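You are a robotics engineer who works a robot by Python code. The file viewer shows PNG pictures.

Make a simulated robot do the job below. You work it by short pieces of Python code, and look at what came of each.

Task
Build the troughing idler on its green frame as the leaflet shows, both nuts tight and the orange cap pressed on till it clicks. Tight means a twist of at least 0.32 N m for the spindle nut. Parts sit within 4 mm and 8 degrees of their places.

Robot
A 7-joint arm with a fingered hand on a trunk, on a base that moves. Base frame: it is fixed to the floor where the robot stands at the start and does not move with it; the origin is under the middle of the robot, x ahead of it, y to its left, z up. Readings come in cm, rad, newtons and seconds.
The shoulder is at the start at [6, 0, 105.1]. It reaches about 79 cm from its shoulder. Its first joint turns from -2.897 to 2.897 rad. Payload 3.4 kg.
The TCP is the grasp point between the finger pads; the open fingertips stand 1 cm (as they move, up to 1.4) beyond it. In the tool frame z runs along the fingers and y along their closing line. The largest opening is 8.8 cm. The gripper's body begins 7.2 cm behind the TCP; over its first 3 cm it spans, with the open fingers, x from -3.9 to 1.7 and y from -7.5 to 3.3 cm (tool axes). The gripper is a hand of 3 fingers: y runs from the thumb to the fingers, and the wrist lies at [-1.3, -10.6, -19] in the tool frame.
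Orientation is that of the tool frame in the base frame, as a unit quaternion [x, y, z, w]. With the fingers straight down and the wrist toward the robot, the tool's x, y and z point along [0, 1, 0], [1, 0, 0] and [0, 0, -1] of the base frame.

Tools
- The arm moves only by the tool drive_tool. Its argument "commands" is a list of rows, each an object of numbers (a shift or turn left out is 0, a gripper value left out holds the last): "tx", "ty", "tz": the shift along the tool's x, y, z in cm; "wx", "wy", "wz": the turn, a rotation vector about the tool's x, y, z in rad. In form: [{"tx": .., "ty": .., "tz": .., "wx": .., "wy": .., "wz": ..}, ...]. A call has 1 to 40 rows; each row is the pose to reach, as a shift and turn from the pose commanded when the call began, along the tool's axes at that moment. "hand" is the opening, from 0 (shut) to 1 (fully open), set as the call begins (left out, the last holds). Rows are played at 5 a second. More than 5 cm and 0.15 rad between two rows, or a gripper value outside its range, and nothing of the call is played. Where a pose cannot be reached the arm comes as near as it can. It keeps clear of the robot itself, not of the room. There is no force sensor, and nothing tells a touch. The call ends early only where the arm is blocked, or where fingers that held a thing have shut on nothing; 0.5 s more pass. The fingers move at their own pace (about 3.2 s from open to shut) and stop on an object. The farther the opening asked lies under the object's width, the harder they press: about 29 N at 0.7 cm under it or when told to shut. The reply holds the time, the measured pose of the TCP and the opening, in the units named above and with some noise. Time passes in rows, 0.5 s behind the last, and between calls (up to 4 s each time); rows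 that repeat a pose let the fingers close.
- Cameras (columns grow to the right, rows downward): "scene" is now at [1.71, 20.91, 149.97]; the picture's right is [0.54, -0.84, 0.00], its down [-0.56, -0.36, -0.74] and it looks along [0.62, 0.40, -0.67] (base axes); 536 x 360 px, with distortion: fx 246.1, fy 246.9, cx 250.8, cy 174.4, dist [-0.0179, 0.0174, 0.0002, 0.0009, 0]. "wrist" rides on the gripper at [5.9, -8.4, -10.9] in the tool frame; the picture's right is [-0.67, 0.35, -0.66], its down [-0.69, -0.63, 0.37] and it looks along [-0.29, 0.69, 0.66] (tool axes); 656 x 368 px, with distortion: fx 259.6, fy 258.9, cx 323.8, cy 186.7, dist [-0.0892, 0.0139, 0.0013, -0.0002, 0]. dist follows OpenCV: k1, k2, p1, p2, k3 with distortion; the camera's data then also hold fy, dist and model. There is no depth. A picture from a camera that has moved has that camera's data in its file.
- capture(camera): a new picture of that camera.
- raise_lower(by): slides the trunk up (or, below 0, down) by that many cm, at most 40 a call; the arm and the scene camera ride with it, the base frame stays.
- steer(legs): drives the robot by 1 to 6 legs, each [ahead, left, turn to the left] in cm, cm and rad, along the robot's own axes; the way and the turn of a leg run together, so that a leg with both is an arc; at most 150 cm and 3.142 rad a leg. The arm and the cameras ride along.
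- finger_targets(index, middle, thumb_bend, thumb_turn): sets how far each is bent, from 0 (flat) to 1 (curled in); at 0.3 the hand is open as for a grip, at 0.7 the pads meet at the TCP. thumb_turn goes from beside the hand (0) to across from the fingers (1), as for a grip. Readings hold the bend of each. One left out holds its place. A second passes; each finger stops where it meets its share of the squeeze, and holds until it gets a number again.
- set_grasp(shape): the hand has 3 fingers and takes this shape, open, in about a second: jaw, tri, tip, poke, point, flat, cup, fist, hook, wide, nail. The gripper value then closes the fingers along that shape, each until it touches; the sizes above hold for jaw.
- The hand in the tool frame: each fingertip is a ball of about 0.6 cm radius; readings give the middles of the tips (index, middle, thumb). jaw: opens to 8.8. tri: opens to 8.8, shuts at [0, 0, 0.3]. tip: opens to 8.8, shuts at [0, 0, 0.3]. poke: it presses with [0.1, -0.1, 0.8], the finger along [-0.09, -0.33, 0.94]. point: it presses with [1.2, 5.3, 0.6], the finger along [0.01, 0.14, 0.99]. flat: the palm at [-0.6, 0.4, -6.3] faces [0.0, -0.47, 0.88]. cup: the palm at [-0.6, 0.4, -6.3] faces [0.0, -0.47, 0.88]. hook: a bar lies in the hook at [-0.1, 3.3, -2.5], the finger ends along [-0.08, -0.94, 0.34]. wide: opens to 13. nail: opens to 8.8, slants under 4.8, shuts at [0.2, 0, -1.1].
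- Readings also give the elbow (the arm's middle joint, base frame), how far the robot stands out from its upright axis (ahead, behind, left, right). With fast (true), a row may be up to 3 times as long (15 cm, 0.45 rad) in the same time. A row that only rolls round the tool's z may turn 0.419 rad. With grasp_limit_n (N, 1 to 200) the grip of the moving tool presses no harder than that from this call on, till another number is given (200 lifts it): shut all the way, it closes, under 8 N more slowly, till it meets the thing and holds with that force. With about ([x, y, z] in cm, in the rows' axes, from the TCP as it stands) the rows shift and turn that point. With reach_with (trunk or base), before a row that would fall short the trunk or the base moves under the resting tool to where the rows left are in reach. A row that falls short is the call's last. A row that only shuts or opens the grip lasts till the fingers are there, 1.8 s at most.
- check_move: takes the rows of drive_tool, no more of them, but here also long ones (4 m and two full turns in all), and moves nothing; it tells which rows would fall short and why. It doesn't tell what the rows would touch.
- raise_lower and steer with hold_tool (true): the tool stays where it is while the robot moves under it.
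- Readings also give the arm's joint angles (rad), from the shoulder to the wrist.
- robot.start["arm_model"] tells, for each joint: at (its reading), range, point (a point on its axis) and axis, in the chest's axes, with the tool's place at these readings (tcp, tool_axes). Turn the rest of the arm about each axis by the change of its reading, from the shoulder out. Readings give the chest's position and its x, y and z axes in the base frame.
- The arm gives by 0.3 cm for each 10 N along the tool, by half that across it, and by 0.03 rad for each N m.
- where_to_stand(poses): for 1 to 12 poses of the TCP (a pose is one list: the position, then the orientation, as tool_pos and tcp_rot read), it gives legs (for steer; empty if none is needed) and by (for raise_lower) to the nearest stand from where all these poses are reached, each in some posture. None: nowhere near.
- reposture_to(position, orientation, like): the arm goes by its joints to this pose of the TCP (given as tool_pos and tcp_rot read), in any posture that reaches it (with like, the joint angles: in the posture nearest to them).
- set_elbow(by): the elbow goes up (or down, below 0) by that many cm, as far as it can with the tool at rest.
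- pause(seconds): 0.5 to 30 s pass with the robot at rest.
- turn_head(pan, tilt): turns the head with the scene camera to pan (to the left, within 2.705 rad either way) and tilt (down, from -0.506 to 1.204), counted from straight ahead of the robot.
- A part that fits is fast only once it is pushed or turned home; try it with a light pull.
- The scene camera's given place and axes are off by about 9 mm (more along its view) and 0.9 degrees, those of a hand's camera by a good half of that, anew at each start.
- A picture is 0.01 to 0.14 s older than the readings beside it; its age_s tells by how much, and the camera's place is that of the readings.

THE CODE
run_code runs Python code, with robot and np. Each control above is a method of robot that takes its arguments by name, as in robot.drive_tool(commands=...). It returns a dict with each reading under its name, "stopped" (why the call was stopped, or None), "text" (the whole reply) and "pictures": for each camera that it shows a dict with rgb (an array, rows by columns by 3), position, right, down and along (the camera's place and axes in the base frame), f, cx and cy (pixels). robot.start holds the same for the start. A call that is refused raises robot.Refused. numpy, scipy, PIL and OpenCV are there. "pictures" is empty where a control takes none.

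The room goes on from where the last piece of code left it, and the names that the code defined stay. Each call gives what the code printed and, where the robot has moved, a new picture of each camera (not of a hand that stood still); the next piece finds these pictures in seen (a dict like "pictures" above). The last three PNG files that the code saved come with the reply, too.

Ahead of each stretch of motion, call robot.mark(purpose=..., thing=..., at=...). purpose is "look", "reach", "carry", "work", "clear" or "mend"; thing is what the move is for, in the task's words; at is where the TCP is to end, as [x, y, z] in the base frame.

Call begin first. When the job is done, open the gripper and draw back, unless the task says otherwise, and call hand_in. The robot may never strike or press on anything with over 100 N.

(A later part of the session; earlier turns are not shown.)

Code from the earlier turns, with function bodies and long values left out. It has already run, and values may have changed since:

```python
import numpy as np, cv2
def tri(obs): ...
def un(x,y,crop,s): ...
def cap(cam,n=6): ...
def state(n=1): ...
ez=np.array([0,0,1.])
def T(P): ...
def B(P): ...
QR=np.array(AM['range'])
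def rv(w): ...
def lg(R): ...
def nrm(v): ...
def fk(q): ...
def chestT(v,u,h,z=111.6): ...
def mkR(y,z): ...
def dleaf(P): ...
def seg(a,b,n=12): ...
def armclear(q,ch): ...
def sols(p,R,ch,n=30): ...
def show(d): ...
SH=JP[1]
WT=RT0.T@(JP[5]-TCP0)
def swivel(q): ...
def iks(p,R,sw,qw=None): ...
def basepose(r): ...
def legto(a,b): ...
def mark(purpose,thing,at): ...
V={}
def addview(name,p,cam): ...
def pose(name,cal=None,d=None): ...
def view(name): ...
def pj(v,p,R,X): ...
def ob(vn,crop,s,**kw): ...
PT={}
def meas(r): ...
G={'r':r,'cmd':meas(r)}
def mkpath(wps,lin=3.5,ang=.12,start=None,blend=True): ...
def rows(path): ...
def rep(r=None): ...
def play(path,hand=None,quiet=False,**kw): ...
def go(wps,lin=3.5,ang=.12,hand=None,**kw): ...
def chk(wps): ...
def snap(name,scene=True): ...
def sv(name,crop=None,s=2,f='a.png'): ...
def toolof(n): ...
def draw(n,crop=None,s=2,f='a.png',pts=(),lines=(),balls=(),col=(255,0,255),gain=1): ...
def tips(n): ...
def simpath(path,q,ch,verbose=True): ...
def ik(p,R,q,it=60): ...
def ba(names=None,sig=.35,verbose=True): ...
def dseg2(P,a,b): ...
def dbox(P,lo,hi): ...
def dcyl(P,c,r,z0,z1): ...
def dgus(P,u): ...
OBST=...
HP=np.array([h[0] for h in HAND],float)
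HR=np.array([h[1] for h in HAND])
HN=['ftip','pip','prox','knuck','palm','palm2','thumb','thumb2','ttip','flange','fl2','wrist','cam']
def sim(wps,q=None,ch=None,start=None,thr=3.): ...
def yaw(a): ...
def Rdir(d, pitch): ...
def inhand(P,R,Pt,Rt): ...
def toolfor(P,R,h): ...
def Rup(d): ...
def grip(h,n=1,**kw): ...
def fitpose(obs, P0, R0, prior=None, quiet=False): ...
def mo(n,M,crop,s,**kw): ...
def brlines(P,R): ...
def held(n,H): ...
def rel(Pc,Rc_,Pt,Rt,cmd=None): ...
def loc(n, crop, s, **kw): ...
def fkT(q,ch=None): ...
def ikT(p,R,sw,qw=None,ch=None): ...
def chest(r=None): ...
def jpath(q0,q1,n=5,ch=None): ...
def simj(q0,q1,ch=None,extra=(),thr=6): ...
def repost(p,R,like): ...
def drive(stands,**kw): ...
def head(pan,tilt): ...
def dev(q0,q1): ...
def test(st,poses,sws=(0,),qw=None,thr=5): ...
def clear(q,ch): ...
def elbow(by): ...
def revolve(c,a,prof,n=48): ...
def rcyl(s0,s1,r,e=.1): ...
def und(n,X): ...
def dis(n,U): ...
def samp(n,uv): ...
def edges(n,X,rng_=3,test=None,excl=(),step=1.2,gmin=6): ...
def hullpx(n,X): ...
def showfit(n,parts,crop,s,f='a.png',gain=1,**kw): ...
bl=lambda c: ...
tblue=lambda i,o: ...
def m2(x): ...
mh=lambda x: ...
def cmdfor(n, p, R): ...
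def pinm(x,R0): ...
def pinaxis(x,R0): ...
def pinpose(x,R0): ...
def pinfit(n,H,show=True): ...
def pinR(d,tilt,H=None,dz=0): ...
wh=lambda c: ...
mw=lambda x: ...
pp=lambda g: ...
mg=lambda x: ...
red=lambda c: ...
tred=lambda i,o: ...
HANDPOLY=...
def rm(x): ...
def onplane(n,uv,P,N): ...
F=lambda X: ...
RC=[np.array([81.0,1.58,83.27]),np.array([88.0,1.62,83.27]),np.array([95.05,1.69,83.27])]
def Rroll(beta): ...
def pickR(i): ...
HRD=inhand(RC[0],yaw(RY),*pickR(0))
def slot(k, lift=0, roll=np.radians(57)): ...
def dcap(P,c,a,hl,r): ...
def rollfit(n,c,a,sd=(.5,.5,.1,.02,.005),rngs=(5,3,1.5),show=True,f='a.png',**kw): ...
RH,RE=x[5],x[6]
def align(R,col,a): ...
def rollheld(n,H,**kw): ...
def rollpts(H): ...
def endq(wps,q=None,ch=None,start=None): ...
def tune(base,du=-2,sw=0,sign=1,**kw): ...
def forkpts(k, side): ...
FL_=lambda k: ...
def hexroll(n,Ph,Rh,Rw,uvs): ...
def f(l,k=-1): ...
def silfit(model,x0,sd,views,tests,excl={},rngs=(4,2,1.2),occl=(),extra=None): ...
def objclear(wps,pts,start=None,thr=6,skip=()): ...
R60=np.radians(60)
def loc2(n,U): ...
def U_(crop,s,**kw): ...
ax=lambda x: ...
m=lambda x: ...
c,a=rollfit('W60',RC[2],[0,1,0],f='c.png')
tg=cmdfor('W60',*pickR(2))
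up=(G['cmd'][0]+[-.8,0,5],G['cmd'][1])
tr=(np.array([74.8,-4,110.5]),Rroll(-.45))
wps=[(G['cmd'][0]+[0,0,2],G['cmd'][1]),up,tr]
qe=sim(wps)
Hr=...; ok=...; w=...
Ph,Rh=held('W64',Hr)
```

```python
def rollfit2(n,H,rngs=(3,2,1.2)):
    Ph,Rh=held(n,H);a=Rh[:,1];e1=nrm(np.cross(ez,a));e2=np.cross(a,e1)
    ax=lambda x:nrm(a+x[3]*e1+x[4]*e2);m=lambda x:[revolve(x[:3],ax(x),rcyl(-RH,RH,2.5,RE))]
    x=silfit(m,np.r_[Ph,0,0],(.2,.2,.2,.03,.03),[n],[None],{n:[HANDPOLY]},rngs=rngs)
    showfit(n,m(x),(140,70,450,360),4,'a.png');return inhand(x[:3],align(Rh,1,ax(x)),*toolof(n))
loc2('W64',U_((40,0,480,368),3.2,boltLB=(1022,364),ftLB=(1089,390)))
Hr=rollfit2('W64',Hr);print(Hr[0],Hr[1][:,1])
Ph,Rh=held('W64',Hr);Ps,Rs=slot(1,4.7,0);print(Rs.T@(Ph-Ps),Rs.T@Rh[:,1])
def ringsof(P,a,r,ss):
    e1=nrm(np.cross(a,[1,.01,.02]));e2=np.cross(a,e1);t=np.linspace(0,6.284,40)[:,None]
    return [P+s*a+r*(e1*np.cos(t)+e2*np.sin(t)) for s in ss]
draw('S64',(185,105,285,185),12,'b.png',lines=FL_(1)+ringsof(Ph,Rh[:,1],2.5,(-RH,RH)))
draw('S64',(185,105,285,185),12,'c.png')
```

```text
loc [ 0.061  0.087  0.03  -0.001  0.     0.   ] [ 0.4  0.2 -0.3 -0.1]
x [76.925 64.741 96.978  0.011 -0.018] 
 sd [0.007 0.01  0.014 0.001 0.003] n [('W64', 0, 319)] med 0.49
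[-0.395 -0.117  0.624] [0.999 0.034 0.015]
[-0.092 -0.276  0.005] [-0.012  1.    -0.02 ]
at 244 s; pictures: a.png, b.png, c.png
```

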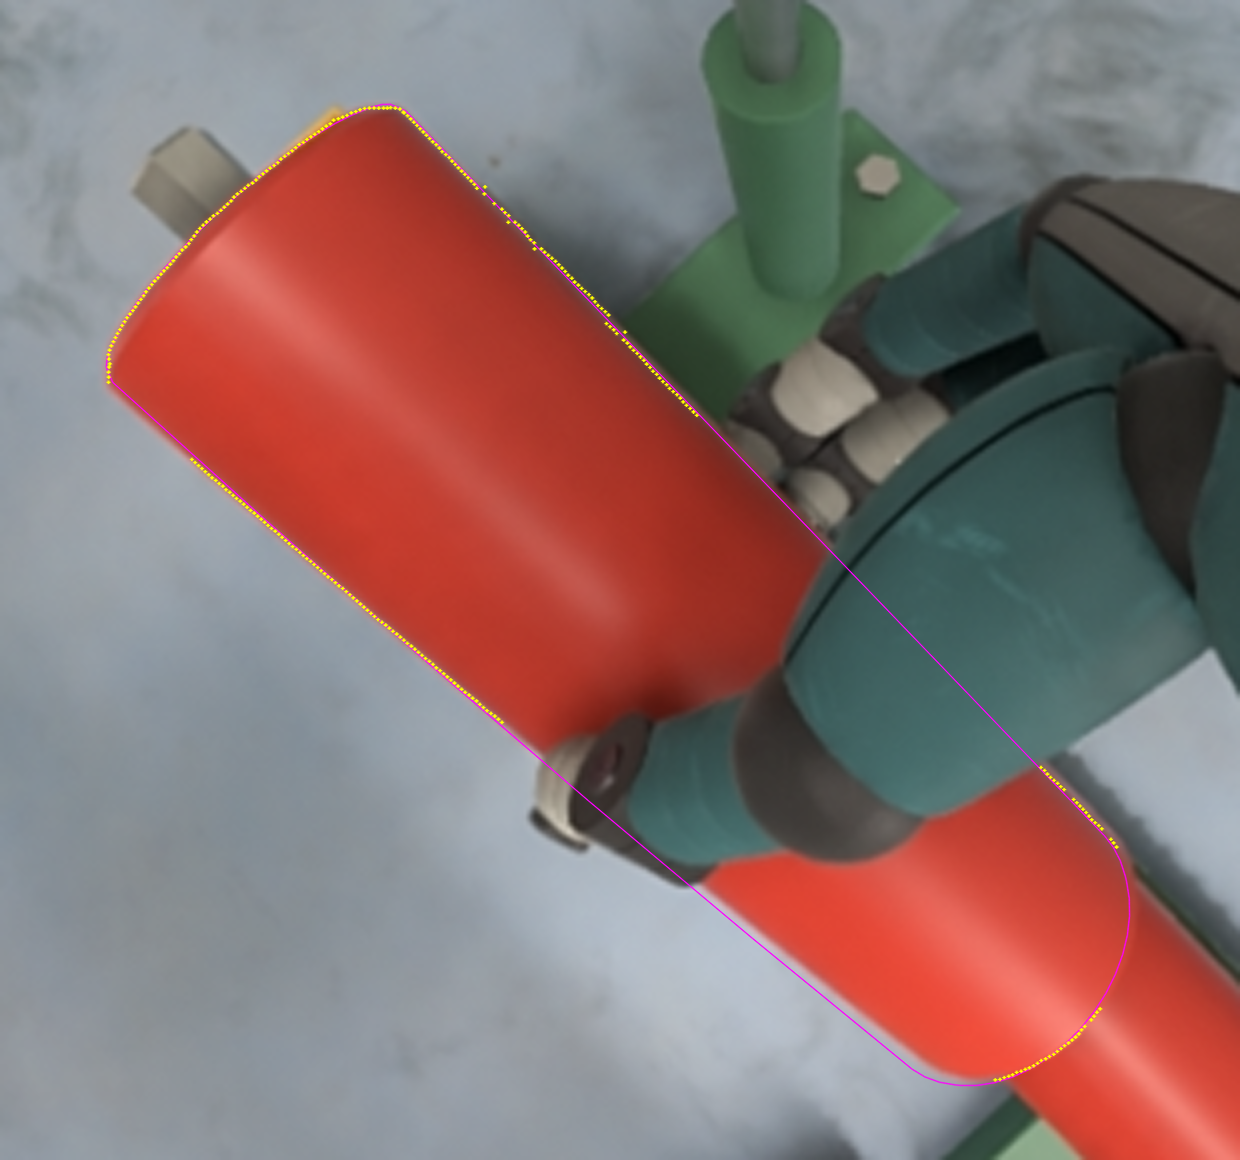

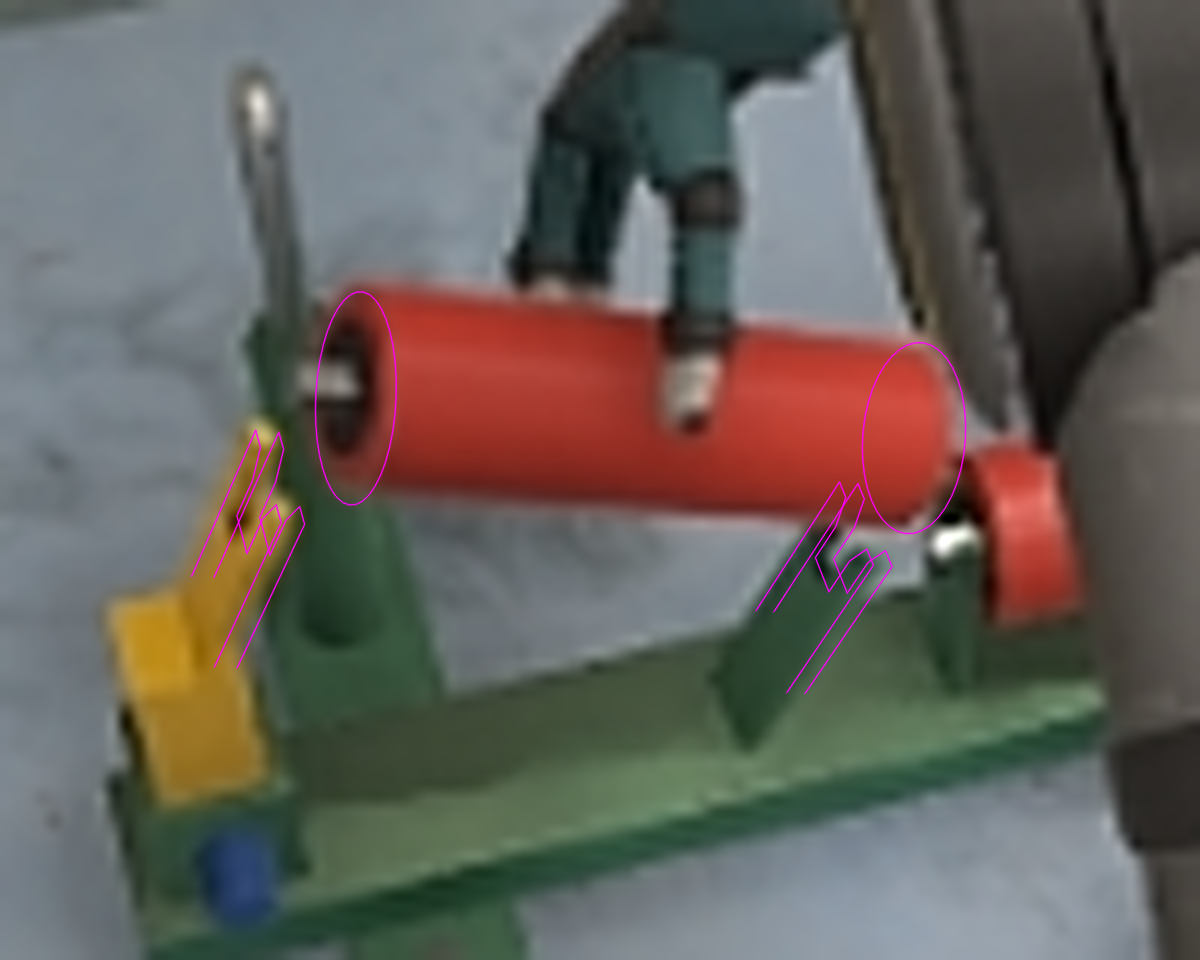

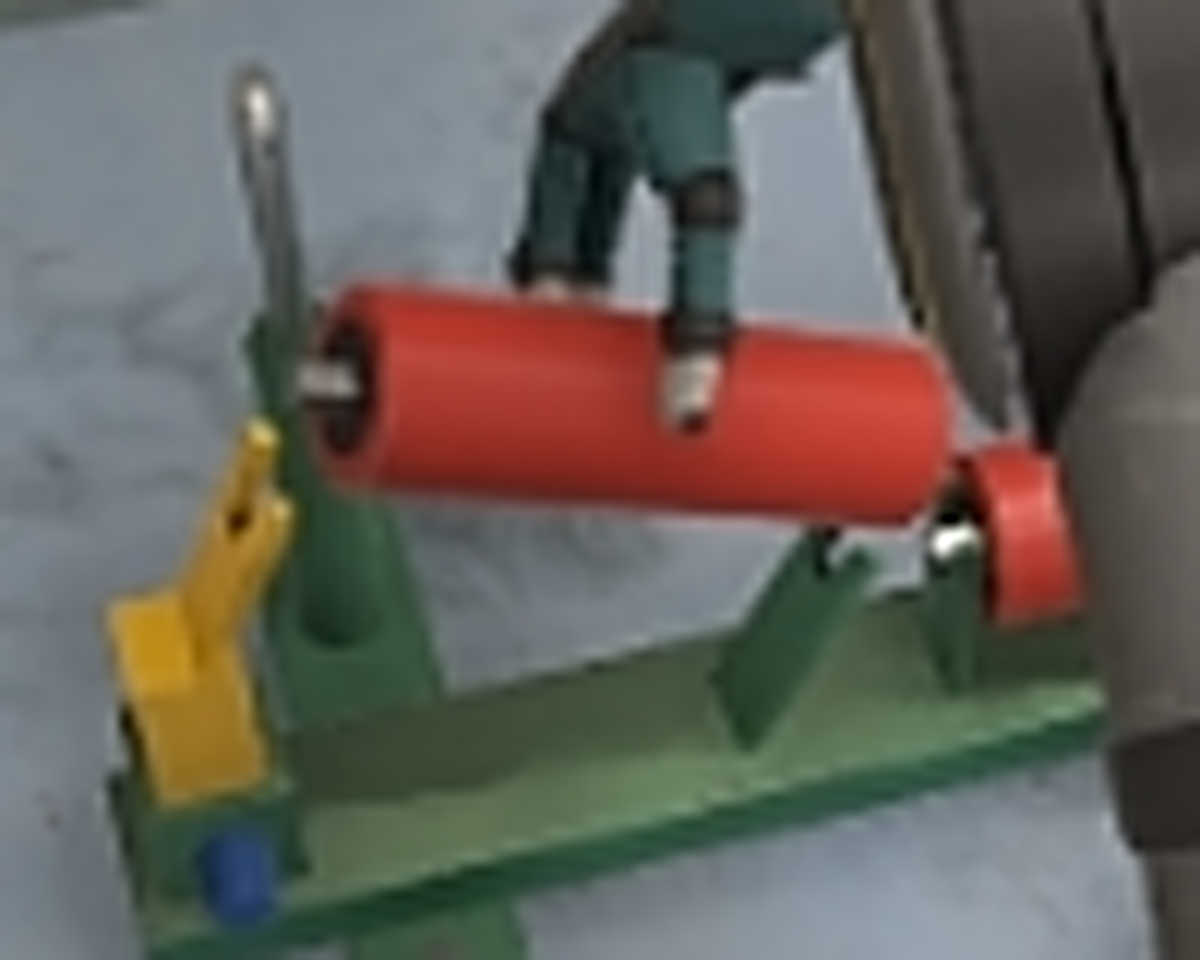

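```python
Hr=rollfit2('W64',Hr,(5,4,3,2,1.2));print(Hr[0],Hr[1][:,1])
Ph,Rh=held('W64',Hr);Ps,Rs=slot(1,4.7,0);print(Rs.T@(Ph-Ps),Rs.T@Rh[:,1])
print(G['r']['fingertips'],V['W63']['r']['fingertips'])
draw('W64',(160,85,220,140),16,'b.png')
```

```text
x [77.    64.725 96.999  0.014  0.   ] 
 sd [0.006 0.008 0.011 0.001 0.003] n [('W64', 0, 466)] med 0.27
[-0.402 -0.082  0.552] [0.999 0.024 0.024]
[-0.017 -0.282  0.031] [-0.026  0.999 -0.02 ]
[[0.45, 2.56, 0.32], [-1.03, 2.78, 0.25], [-0.05, -2.96, 0.31]] [[0.45, 2.56, 0.32], [-1.0, 2.6, 0.28], [-0.05, -2.96, 0.31]]
at 244 s; pictures: a.png, b.png
```

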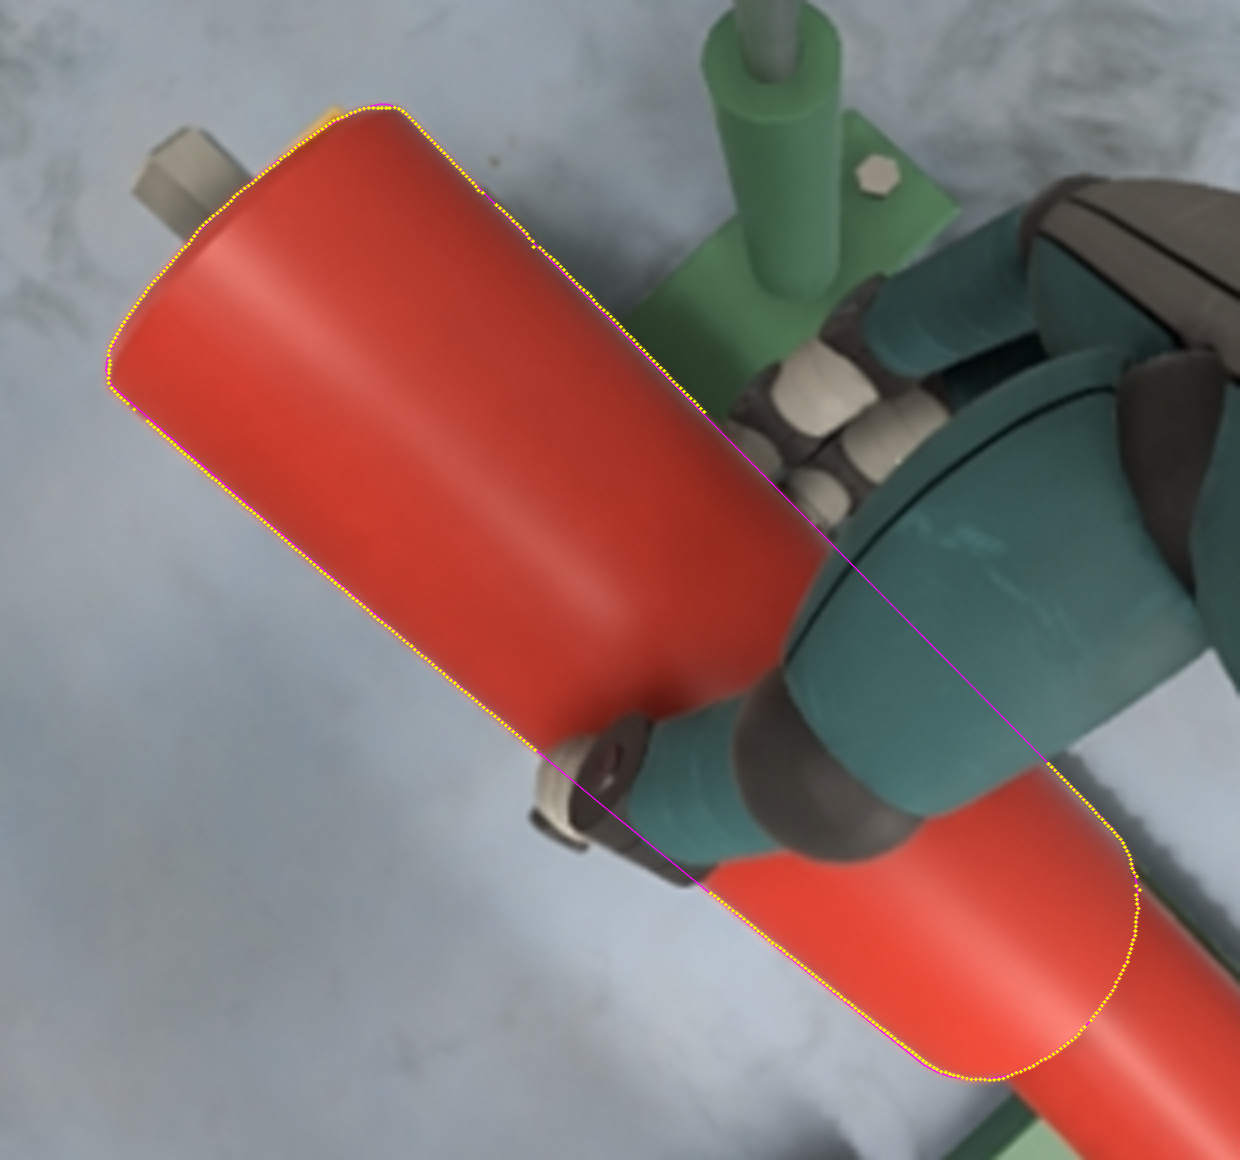

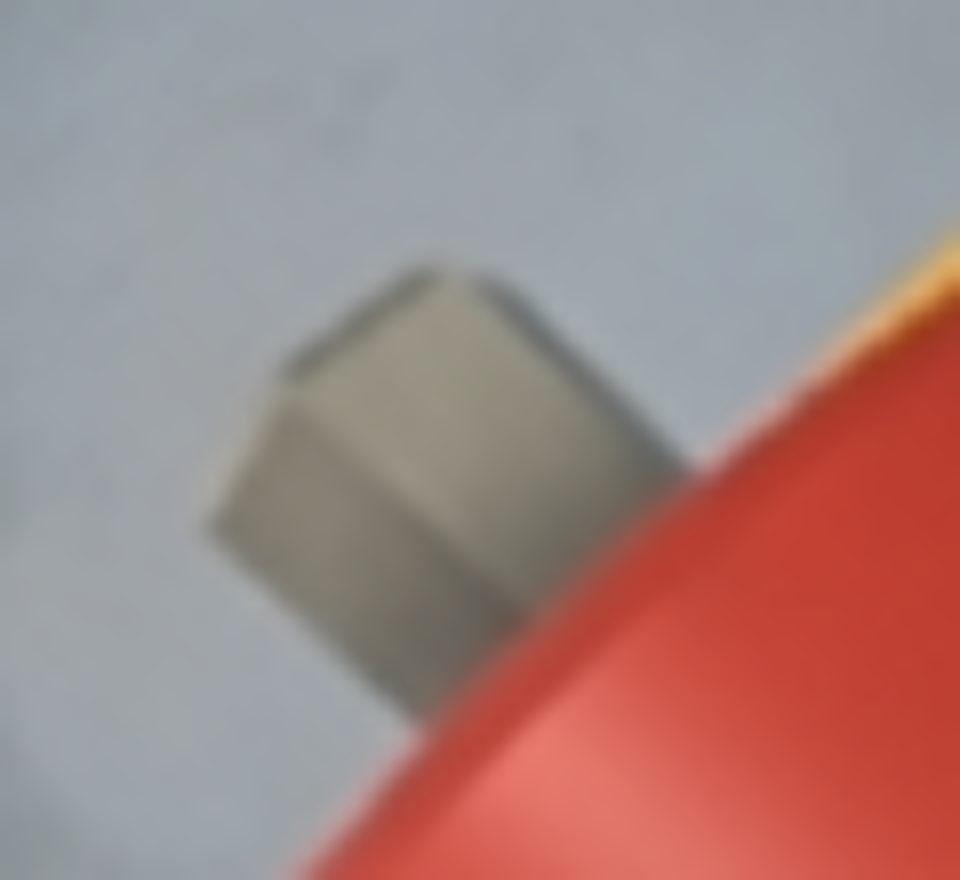

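```python
uv=np.array([un(*p,(160,85,220,140),16) for p in[(200,520),(278,378),(445,255)]])
ro=hexroll('W64',Ph,Rh,Rs,uv)
Pc=Ph+.03*Rs[:,1];c0=G['cmd']
cur=lg(Rs.T@Rh)[1];print('model roll',np.degrees(cur));RL3=cur-ro*.7
wps=[rel(Pc,Rh,*slot(1,l,RL3),cmd=c0) for l in(4.25,1.3)]
go(wps,lin=.6,ang=.03);snap('65')
Ph,Rh=held('W65',Hr);Ps,Rs=slot(1,1.3,0);print(Rs.T@(Ph-Ps),Rs.T@Rh[:,1])
showfit('W65',[revolve(Ph,Rh[:,1],rcyl(-RH,RH,2.5,RE))],(100,30,480,368),3.5,'a.png',pts=list(PT.values()))
draw('W65',(140,55,260,165),10,'b.png',lines=FL_(1))
draw('S65',(185,105,285,185),12,'c.png')
```

```text
roll deg -3.7 [-0.064  9.297  0.01 ] [-0.  -0.3  0.1  0.1 -0.1  0.2  0. ]
model roll 59.952391704906525
t 245.8 stop None p [77.43 66.86 94.37] err [-0.12 -0.01 -0.11] [-0.004  0.002  0.002] open 4.13 q [-0.04  0.9  -0.26  1.23  0.64  1.38 -0.44] chest [ 28.2  62.7 111.5]
[-0.071  0.091 -0.132] [ 0.001  1.    -0.002]
at 246 s; pictures: scene, wrist, a.png, b.png, c.png
```

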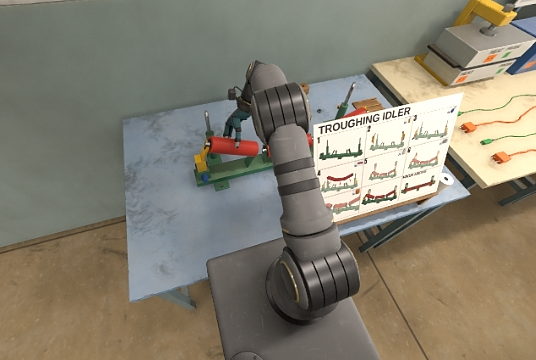

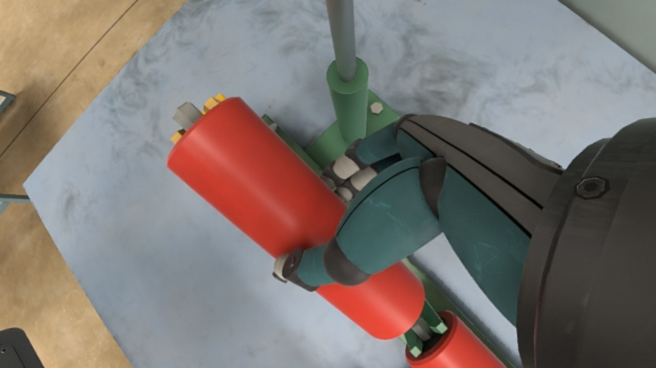

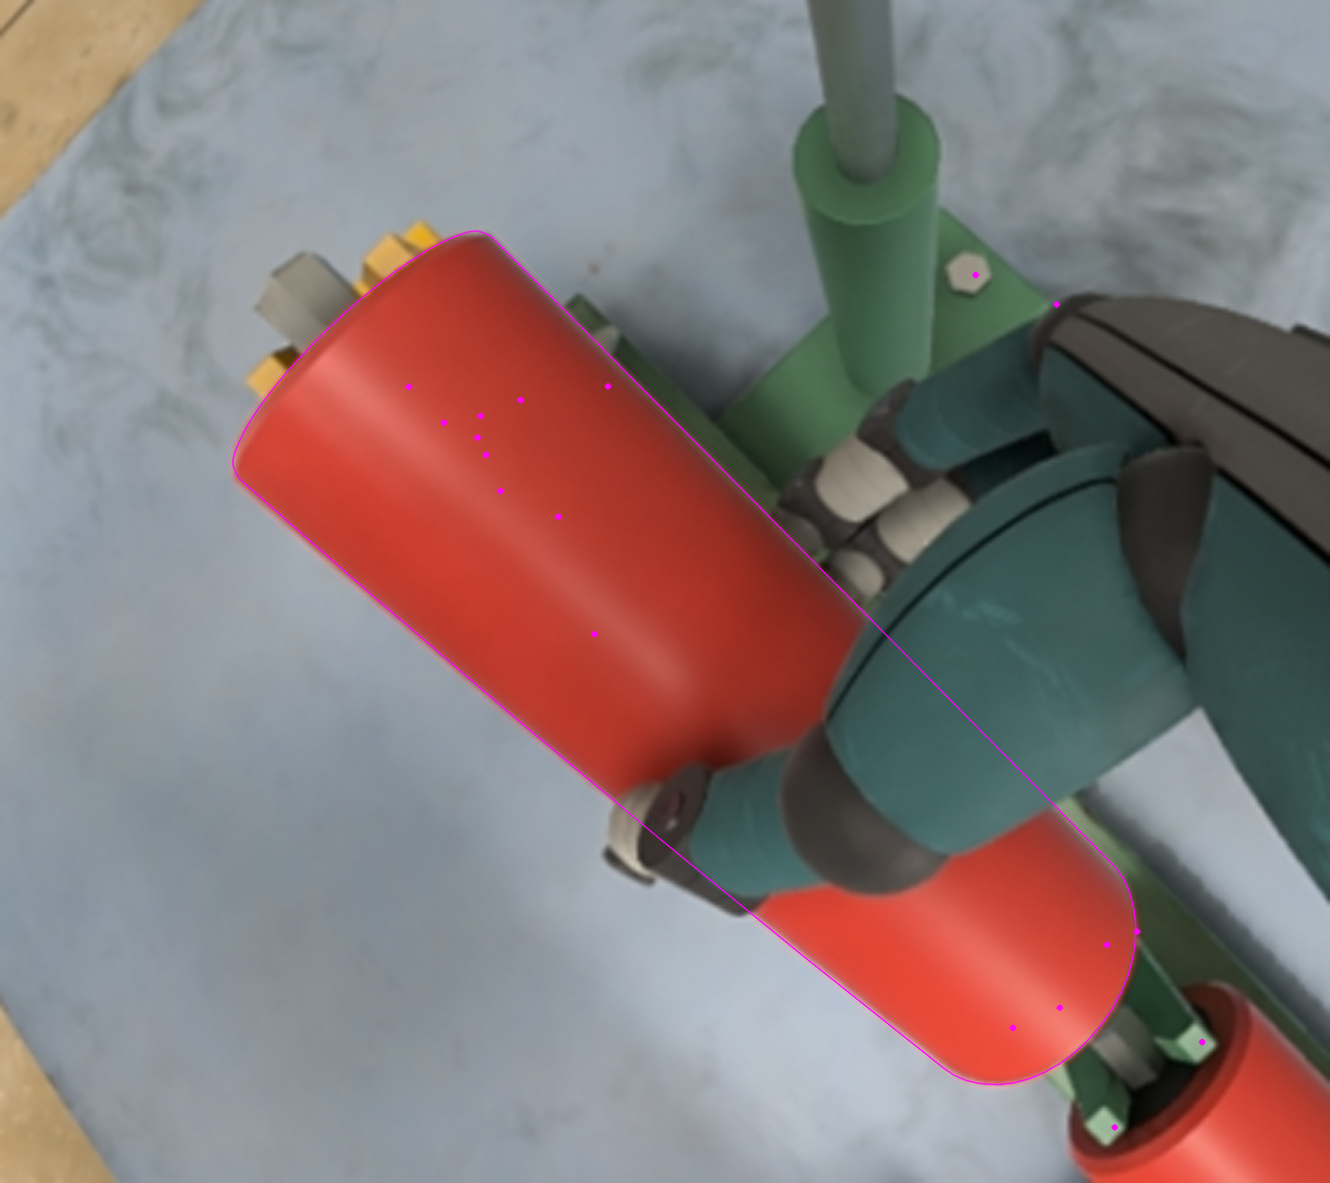

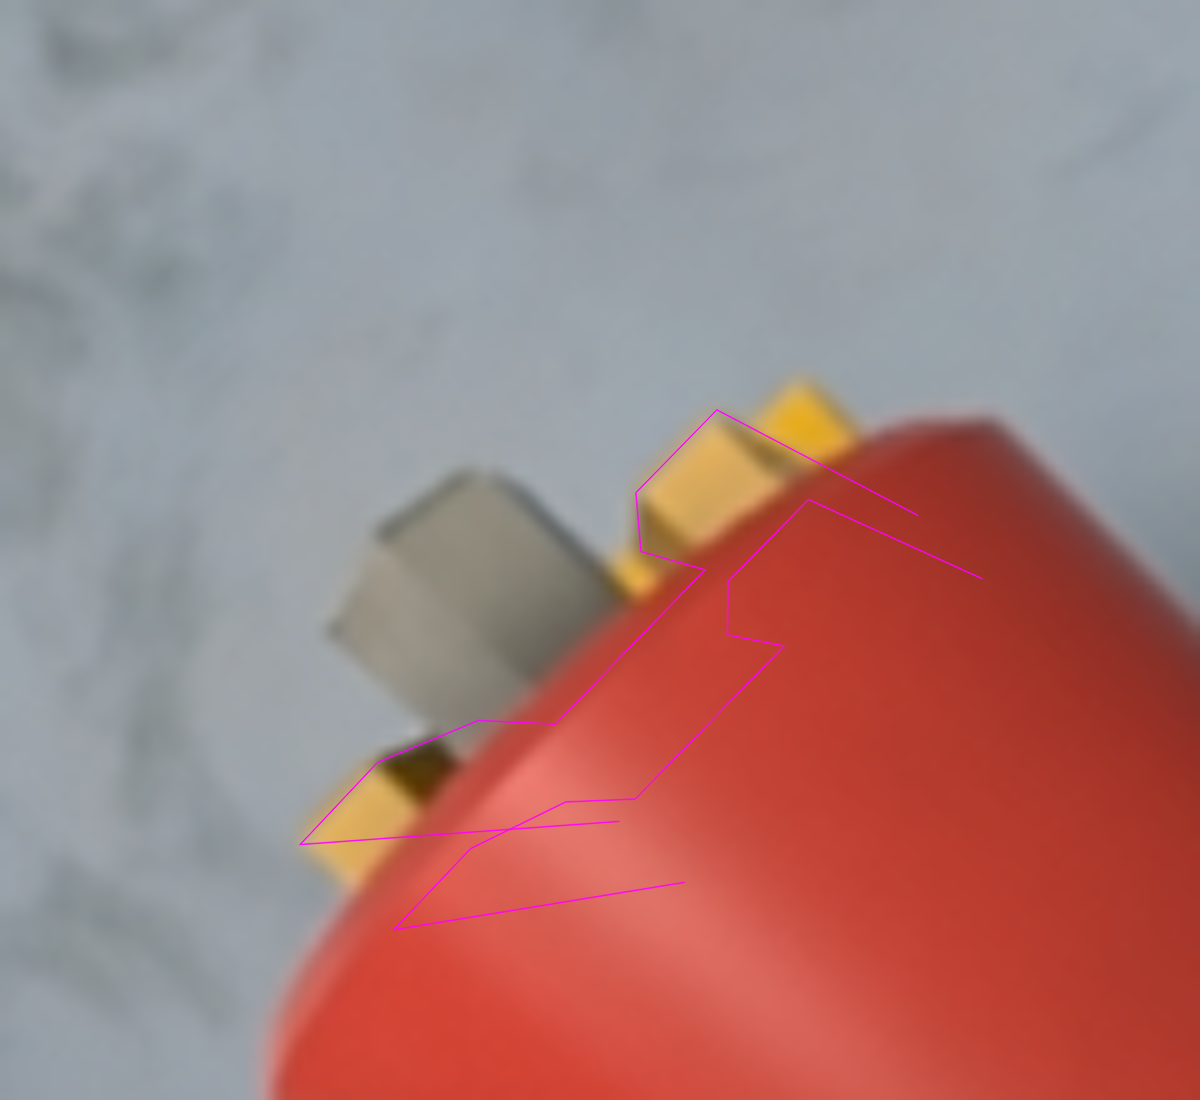

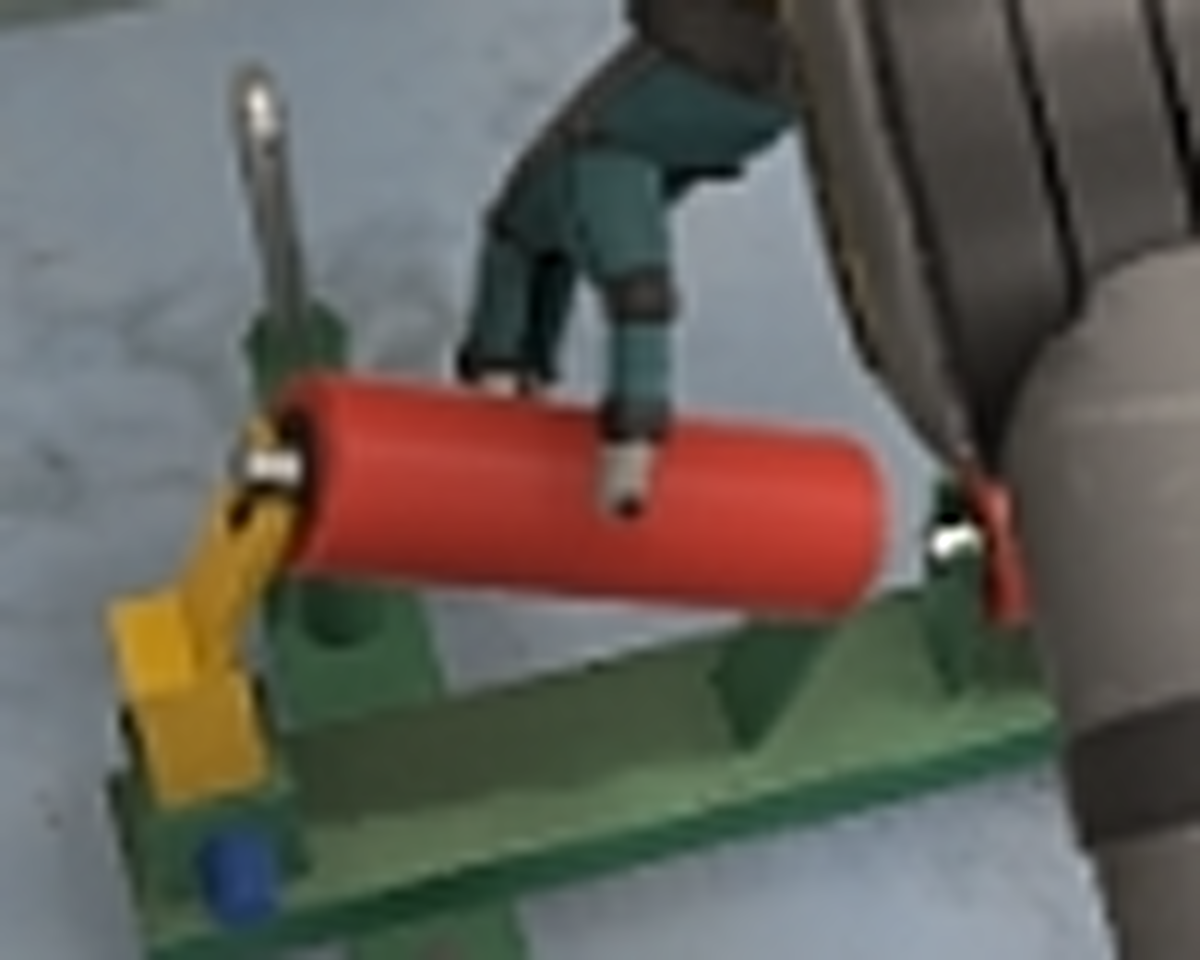

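```python
loc2('W65',U_((100,30,480,368),3.5,boltLB=(968,273),LvB=(1196,1044),LvF=(1105,1127)))
Ph,Rh=held('W65',Hr);print(Rs.T@(Ph-Ps),Rs.T@Rh[:,1])
c0=G['cmd'];Pc=Ph.copy()
t0=rel(Pc,Rh,*slot(1,.9,RL3),cmd=c0);t1=rel(Pc,Rh,*slot(1,-.1,RL3),cmd=c0);d=Rs.T@(t1[0]-c0[0]);print(d,lg(t1[1]@c0[1].T))
if np.abs(d[:2]).max()<.2:
    go([t0,t1],lin=.3,ang=.02);snap('66')
    Ph,Rh=held('W66',Hr);Ps,Rs=slot(1,0,0);print(Rs.T@(Ph-Ps),Rs.T@Rh[:,1])
    showfit('W66',[revolve(Ph,Rh[:,1],rcyl(-RH,RH,2.5,RE))],(100,30,480,368),3.5,'a.png',pts=list(PT.values()))
    draw('S66',(185,105,285,185),12,'c.png')
```

```text
loc [ 0.165  0.013  0.066 -0.     0.001  0.001] [ 0.3  0.1 -0.5 -0.4  0.4  0.4]
[ 0.047 -0.059 -0.164] [ 0.002  1.    -0.003]
[-0.048  0.059 -1.234] [ 0.003 -0.001  0.001]
t 247.5 stop None p [77.63 67.46 93.45] err [0.13 0.01 0.07] [ 0.001 -0.001  0.001] open 4.13 q [-0.04  0.92 -0.26  1.24  0.65  1.35 -0.45] chest [ 28.2  62.7 111.5]
[0.077 0.27  0.079] [-0.001  1.     0.007]
at 247 s; pictures: scene, wrist, a.png, c.png
```

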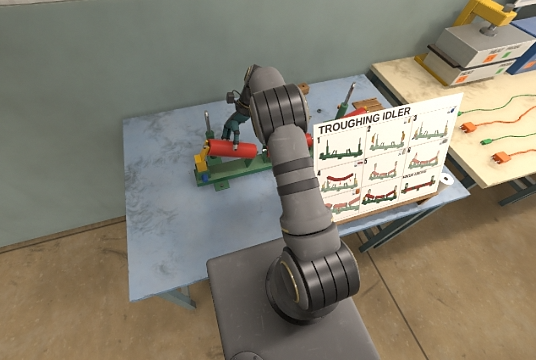

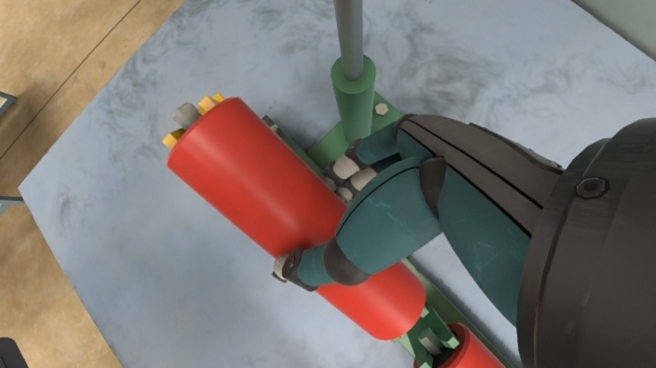

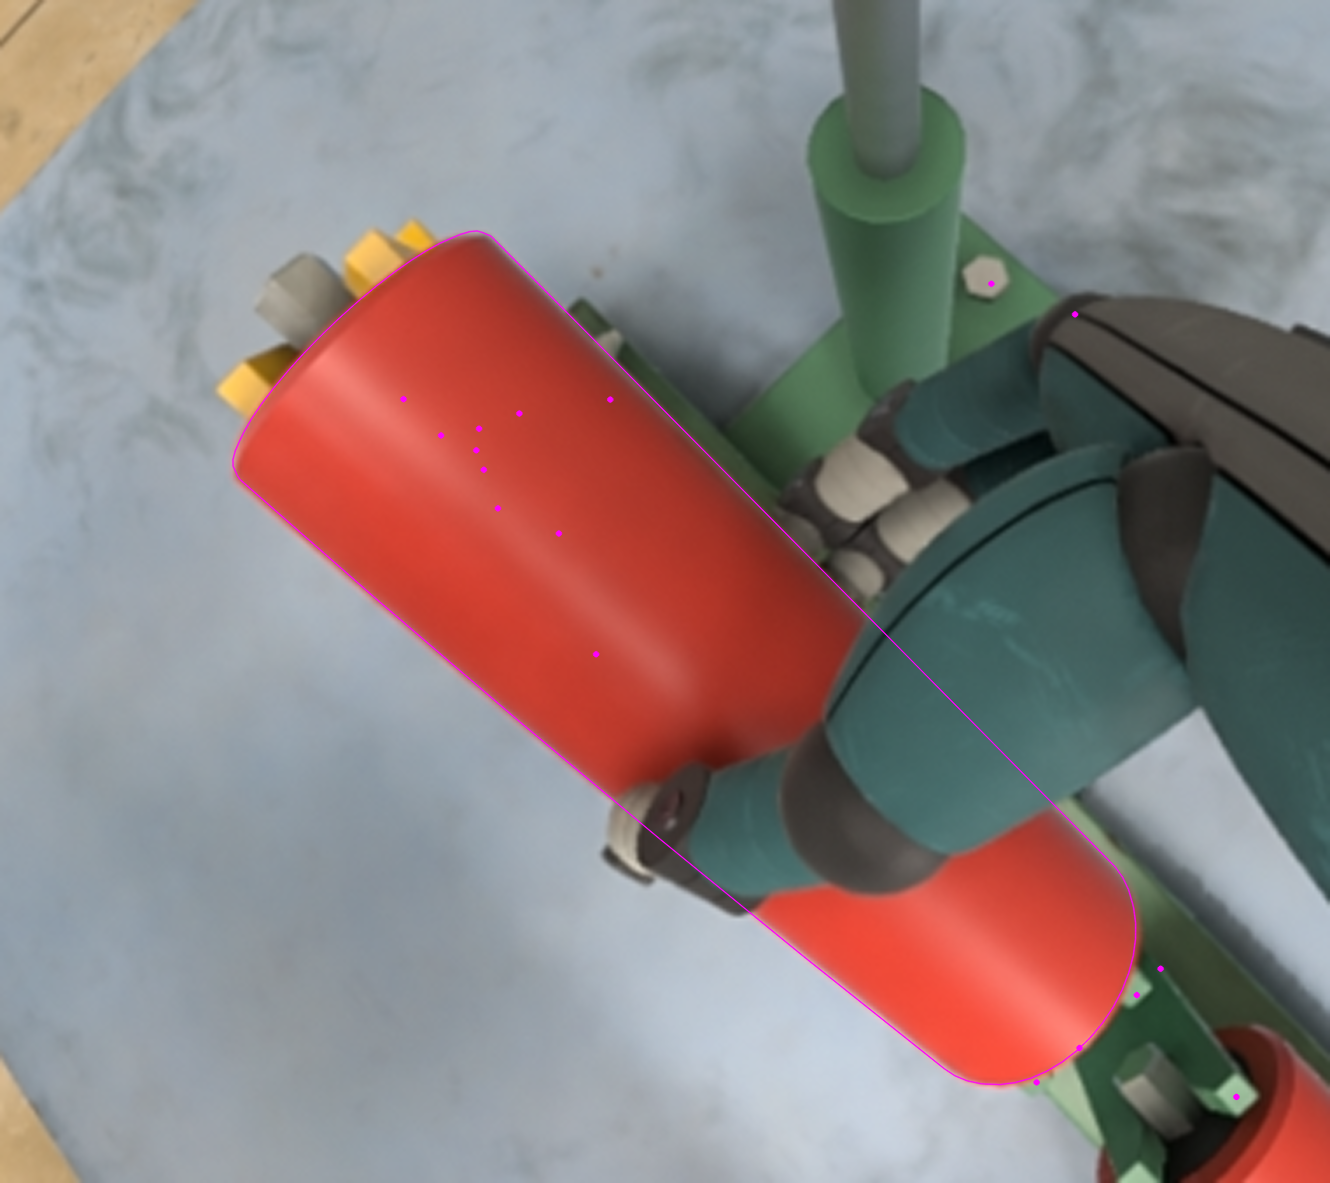

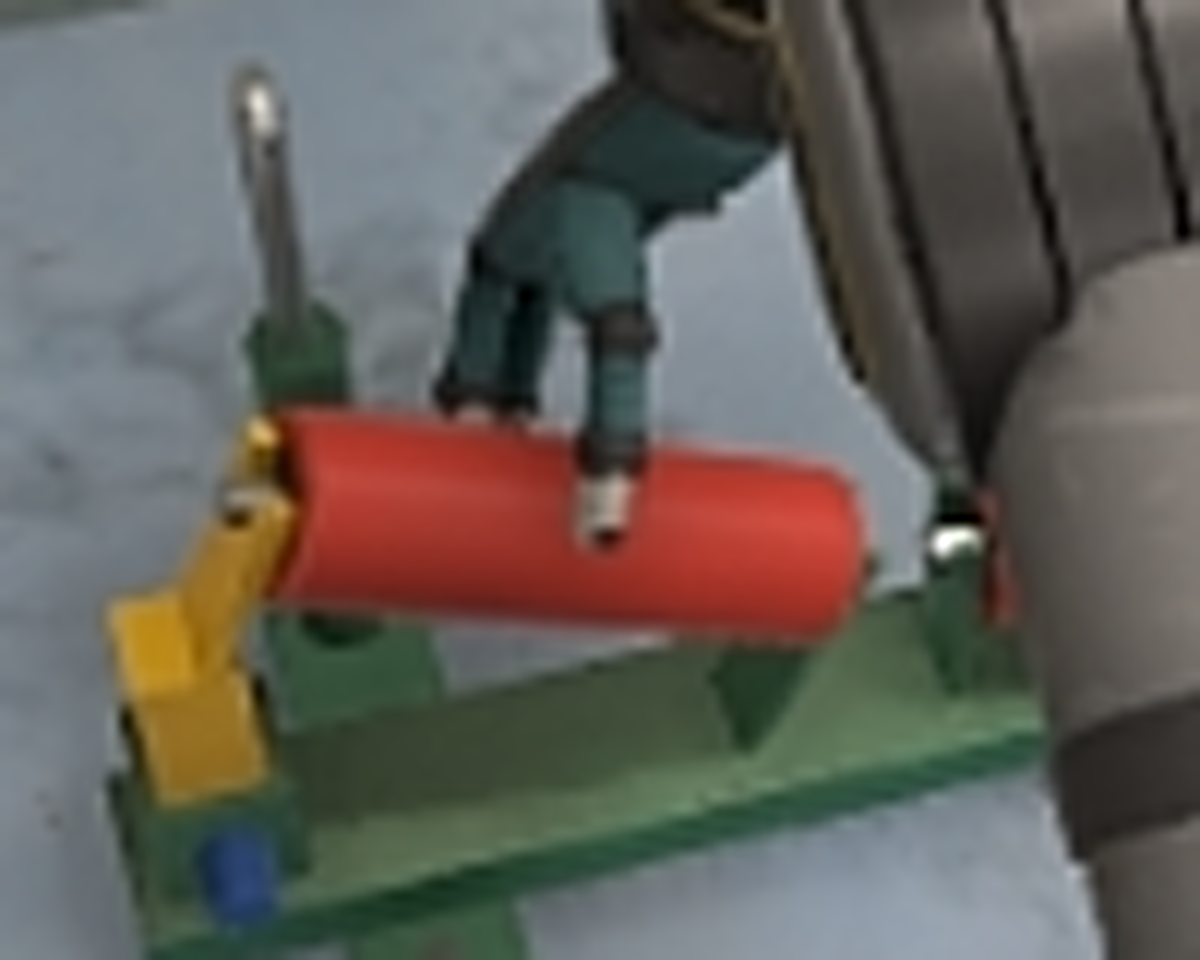

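```python
loc2('W66',U_((100,30,480,368),3.5,boltLB=(985,277),LvB=(1237,1095),LsB=(1132,989)))
Ph,Rh=held('W66',Hr);Ps,Rs=slot(1,0,0);print(Rs.T@(Ph-Ps),Rs.T@Rh[:,1])
draw('W66',(140,55,260,165),10,'b.png',lines=FL_(1))
OBST['wingL']=lambda P:dcap(P,slot(1,0,0)[0],slot(1,0,0)[1][:,1],8,2.5)
print(SH,WT,QR.T);print(list(zip(HN,HP.tolist(),HR)))
RD=lambda a:yaw(a)@Rroll(0)
for st in[(20,-8,0),(20,-3,0)]:
  for a_ in(.6,.8,1.):
    test(st,[('w2 %.1f'%a_,np.array([73.94,9.42,z]),RD(a_)) for z in(86.3,96,106)],(-.2,),[0,1,0])
for st in[(20,-8,0),(12,-8,0),(8,0,0)]:
  for a_ in(0,.5):
    test(st,[('w1 %.1f'%a_,np.array([50.75,3.03,z]),RD(a_)) for z in(86.3,96)],(-.2,),[0,1,0])
for st in[(28,25,0),(24,23,0),(20,15,0)]:
  for a_ in(0,):
    test(st,[('spR %.1f'%a_,np.array([85.5,22.3,z]),RD(a_)) for z in(111,99.3)],(-.2,),[0,1,0])
```

```text
loc [0.116 0.147 0.153 0.    0.001 0.002] [ 0.5  0.  -0.8 -0.4  0.4  0.5]
[ 0.066  0.05  -0.024] [0.    1.    0.006]
[ 6.08 -0.05  0.03] [ -1.273 -10.593 -18.983] [[-2.862 -1.466 -2.566  0.035 -2.862 -2.007 -3.002]
 [ 2.862  2.059  2.566  2.566  2.862  2.007  3.002]]
[('ftip', [0.0, 2.0, 0.3], 0.7), ('pip', [-0.2, 3.8, -3.3], 1.4), ('prox', [-0.2, 3.0, -5.5], 1.5), ('knuck', [-0.5, 1.8, -7.8], 2.0), ('palm', [-1.0, -1.0, -9.0], 2.6), ('palm2', [-1.0, -3.5, -10.0], 2.9), ('thumb', [0.6, -3.8, -4.5], 1.1), ('thumb2', [0.0, -4.5, -7.0], 1.8), ('ttip', [0.0, -2.0, 0.3], 0.7), ('flange', [-1.3, -6.4, -13.4], 4.1), ('fl2', [-1.3, -8.5, -16.2], 4.2), ('wrist', [-1.3, -10.6, -19.0], 4.6), ('cam', [5.9, -9.3, -11.6], 2.2)]
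stand (20, -8, 0)
   w2 0.6 D 41.7 sw -0.2 [-0.5   0.77 -0.29  1.77 -1.49 -0.35  1.35]  {'board': (2.7, 'fore'), 'riser': (3.6, 'thumb'), 'w2': (-0.7, 'ftip'), 'beam': (4.1, 'ftip'), 'brR': (3.0, 'pip')}
   w2 0.6 D 41.3 sw -0.2 [-0.59  0.53 -0.4   1.79  1.09  0.42 -1.22]  {'board': (0.5, 'cam')}
   w2 0.6 D 43.3 sw -0.2 [-0.71  0.37 -0.55  1.68  0.72  0.62 -0.84]  {'board': (1.6, 'cam')}
stand (20, -8, 0)
   w2 0.8 D 42.8 sw -0.2 [-0.44  0.8  -0.28  1.71  1.5   0.49 -1.83]  {'board': (4.0, 'fore'), 'riser': (3.9, 'ttip'), 'w2': (-0.7, 'ftip'), 'beam': (3.9, 'ftip'), 'brR': (2.4, 'pip')}
   w2 0.8 D 42.5 sw -0.2 [-0.52  0.57 -0.38  1.73  1.13  0.58 -1.44]  {'board': (1.3, 'cam')}
   w2 0.8 D 44.4 sw -0.2 [-0.61  0.41 -0.5   1.62  0.84  0.75 -1.11]  {'board': (2.1, 'cam')}
stand (20, -8, 0)
   w2 1.0 D 44.4 sw -0.2 [-0.39  0.84 -0.27  1.63  1.36  0.63 -1.88]  {'board': (5.0, 'fore'), 'riser': (4.2, 'ttip'), 'w2': (-0.7, 'ftip'), 'beam': (3.7, 'ftip'), 'brR': (1.9, 'pip')}
   w2 1.0 D 44.0 sw -0.2 [-0.45  0.62 -0.35  1.64  1.1   0.73 -1.59]  {'board': (3.2, 'cam')}
   w2 1.0 D 45.9 sw -0.2 [-0.52  0.46 -0.44  1.54  0.89  0.9  -1.31]  {'board': (3.4, 'cam')}
stand (20, -3, 0)
   w2 0.6 D 40.7 sw -0.2 [-0.39  0.75 -0.29  1.82 -1.48 -0.42  1.24]  {'board': (2.0, 'fore'), 'riser': (3.6, 'thumb'), 'w2': (-0.7, 'ftip'), 'beam': (4.1, 'ftip'), 'brR': (3.0, 'pip')}
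   w2 0.6 D 40.3 sw -0.2 [-0.49  0.51 -0.42  1.83  1.17  0.49 -1.39]  {'board': (0.5, 'cam')}
   w2 0.6 D 42.4 sw -0.2 [-0.64  0.34 -0.6   1.73  0.81  0.67 -1.01]  {'board': (1.6, 'cam')}
stand (20, -3, 0)
   w2 0.8 D 42.1 sw -0.2 [-0.33  0.78 -0.28  1.75  1.49  0.55 -1.93]  {'board': (3.2, 'fore'), 'riser': (3.9, 'ttip'), 'w2': (-0.7, 'ftip'), 'beam': (3.9, 'ftip'), 'brR': (2.4, 'pip')}
   w2 0.8 D 41.7 sw -0.2 [-0.42  0.55 -0.39  1.77  1.16  0.64 -1.56]  {'board': (1.3, 'cam')}
   w2 0.8 D 43.7 sw -0.2 [-0.53  0.38 -0.53  1.66  0.88  0.81 -1.24]  {'board': (2.1, 'cam')}
stand (20, -3, 0)
   w2 1.0 D 43.8 sw -0.2 [-0.28  0.82 -0.27  1.66  1.34  0.69 -1.97]  {'board': (4.1, 'fore'), 'riser': (4.2, 'ttip'), 'w2': (-0.7, 'ftip'), 'beam': (3.7, 'ftip'), 'brR': (1.9, 'pip')}
   w2 1.0 D 43.4 sw -0.2 [-0.35  0.6  -0.36  1.68  1.11  0.79 -1.69]  {'board': (3.2, 'cam')}
   w2 1.0 D 45.3 sw -0.2 [-0.43  0.44 -0.46  1.57  0.91  0.96 -1.42]  {'board': (3.4, 'cam')}
stand (20, -8, 0)
   w1 0.0 D 18.3 sw -0.2 [-1.26  0.34 -0.6   2.76  0.53 -0.45  0.18] LIM {'board': (4.3, 'knuck'), 'riser': (4.3, 'ftip'), 'w1': (-0.7, 'ftip')}
   w1 0.0 D 17.5 sw -0.2 [-0.02 -0.36  0.58  2.79 -0.94  0.2   1.51] LIM {'board': (4.6, 'pip')}
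stand (20, -8, 0)
   w1 0.5 D 17.9 sw -0.2 [-0.96  0.33 -0.61  2.77 -0.41 -0.6   0.35] LIM {'board': (3.4, 'knuck'), 'riser': (2.9, 'pip'), 'w1': (-0.7, 'ftip')}
   w1 0.5 D 17.0 sw -0.2 [ 0.26 -0.38  0.55  2.81  1.55  0.3  -1.62] LIM {'board': (2.7, 'pip')}
stand (12, -8, 0)
   w1 0.0 D 25.0 sw -0.2 [-0.91  0.43 -0.48  2.5   0.35 -0.34  0.16]  {'board': (4.3, 'knuck'), 'riser': (4.3, 'ftip'), 'w1': (-0.7, 'ftip')}
   w1 0.0 D 24.4 sw -0.2 [ 1.03 -0.2   1.43  2.52 -0.88  0.09  1.31]  {'board': (4.6, 'pip')}
stand (12, -8, 0)
   w1 0.5 D 25.3 sw -0.2 [-0.68  0.44 -0.47  2.49 -0.68 -0.5   0.53]  {'board': (3.4, 'knuck'), 'riser': (2.9, 'pip'), 'w1': (-0.7, 'ftip')}
   w1 0.5 D 24.7 sw -0.2 [ 1.3  -0.2   1.48  2.51  1.58  0.35 -1.72]  {'board': (2.7, 'pip')}
stand (8, 0, 0)
   w1 0.0 D 26.9 sw -0.2 [-0.52  0.47 -0.45  2.42 -0.24 -0.36  0.44]  {'board': (4.3, 'knuck'), 'riser': (4.3, 'ttip'), 'w1': (-0.7, 'ftip')}
   w1 0.0 D 26.4 sw -0.2 [-1.43  0.2  -1.39  2.44  1.52  0.13 -1.36]  {'board': (4.6, 'pip')}
stand (8, 0, 0)
   w1 0.5 D 28.9 sw -0.2 [-0.3   0.5  -0.42  2.34 -1.09 -0.56  0.67]  {'board': (3.4, 'knuck'), 'riser': (2.9, 'pip'), 'w1': (-0.7, 'ftip')}
   w1 0.5 D 28.4 sw -0.2 [-0.96  0.22 -1.1   2.36  1.44  0.54 -1.83]  {'board': (2.7, 'pip')}
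stand (28, 25, 0)
   spR 0.0 D 44.9 sw -0.2 [-0.41  0.32 -0.62  1.59  0.42  0.67 -0.37]  {}
   spR 0.0 D 41.6 sw -0.2 [-0.28  0.47 -0.45  1.77  0.71  0.36 -0.66]  {'spR': (0.7, 'ftip'), 'brR': (4.4, 'ttip'), 'wingR': (3.9, 'ttip')}
stand (24, 23, 0)
   spR 0.0 D 48.5 sw -0.2 [-0.27  0.45 -0.43  1.38  0.34  0.71 -0.24]  {}
   spR 0.0 D 45.4 sw -0.2 [-0.23  0.59 -0.36  1.57  0.53  0.41 -0.43]  {'spR': (0.7, 'ftip'), 'brR': (4.4, 'ttip'), 'wingR': (3.9, 'ttip')}
stand (20, 15, 0)
   spR 0.0 D 52.5 sw -0.2 [-0.31  0.64 -0.32  1.08  0.16  0.8   0.04]  {}
   spR 0.0 D 49.7 sw -0.2 [-0.32  0.74 -0.3   1.3   0.22  0.48  0.  ]  {'board': (4.0, 'fore'), 'spR': (0.7, 'ftip'), 'brR': (4.4, 'ttip'), 'wingR': (3.9, 'ttip')}
at 247 s; pictures: b.png
```

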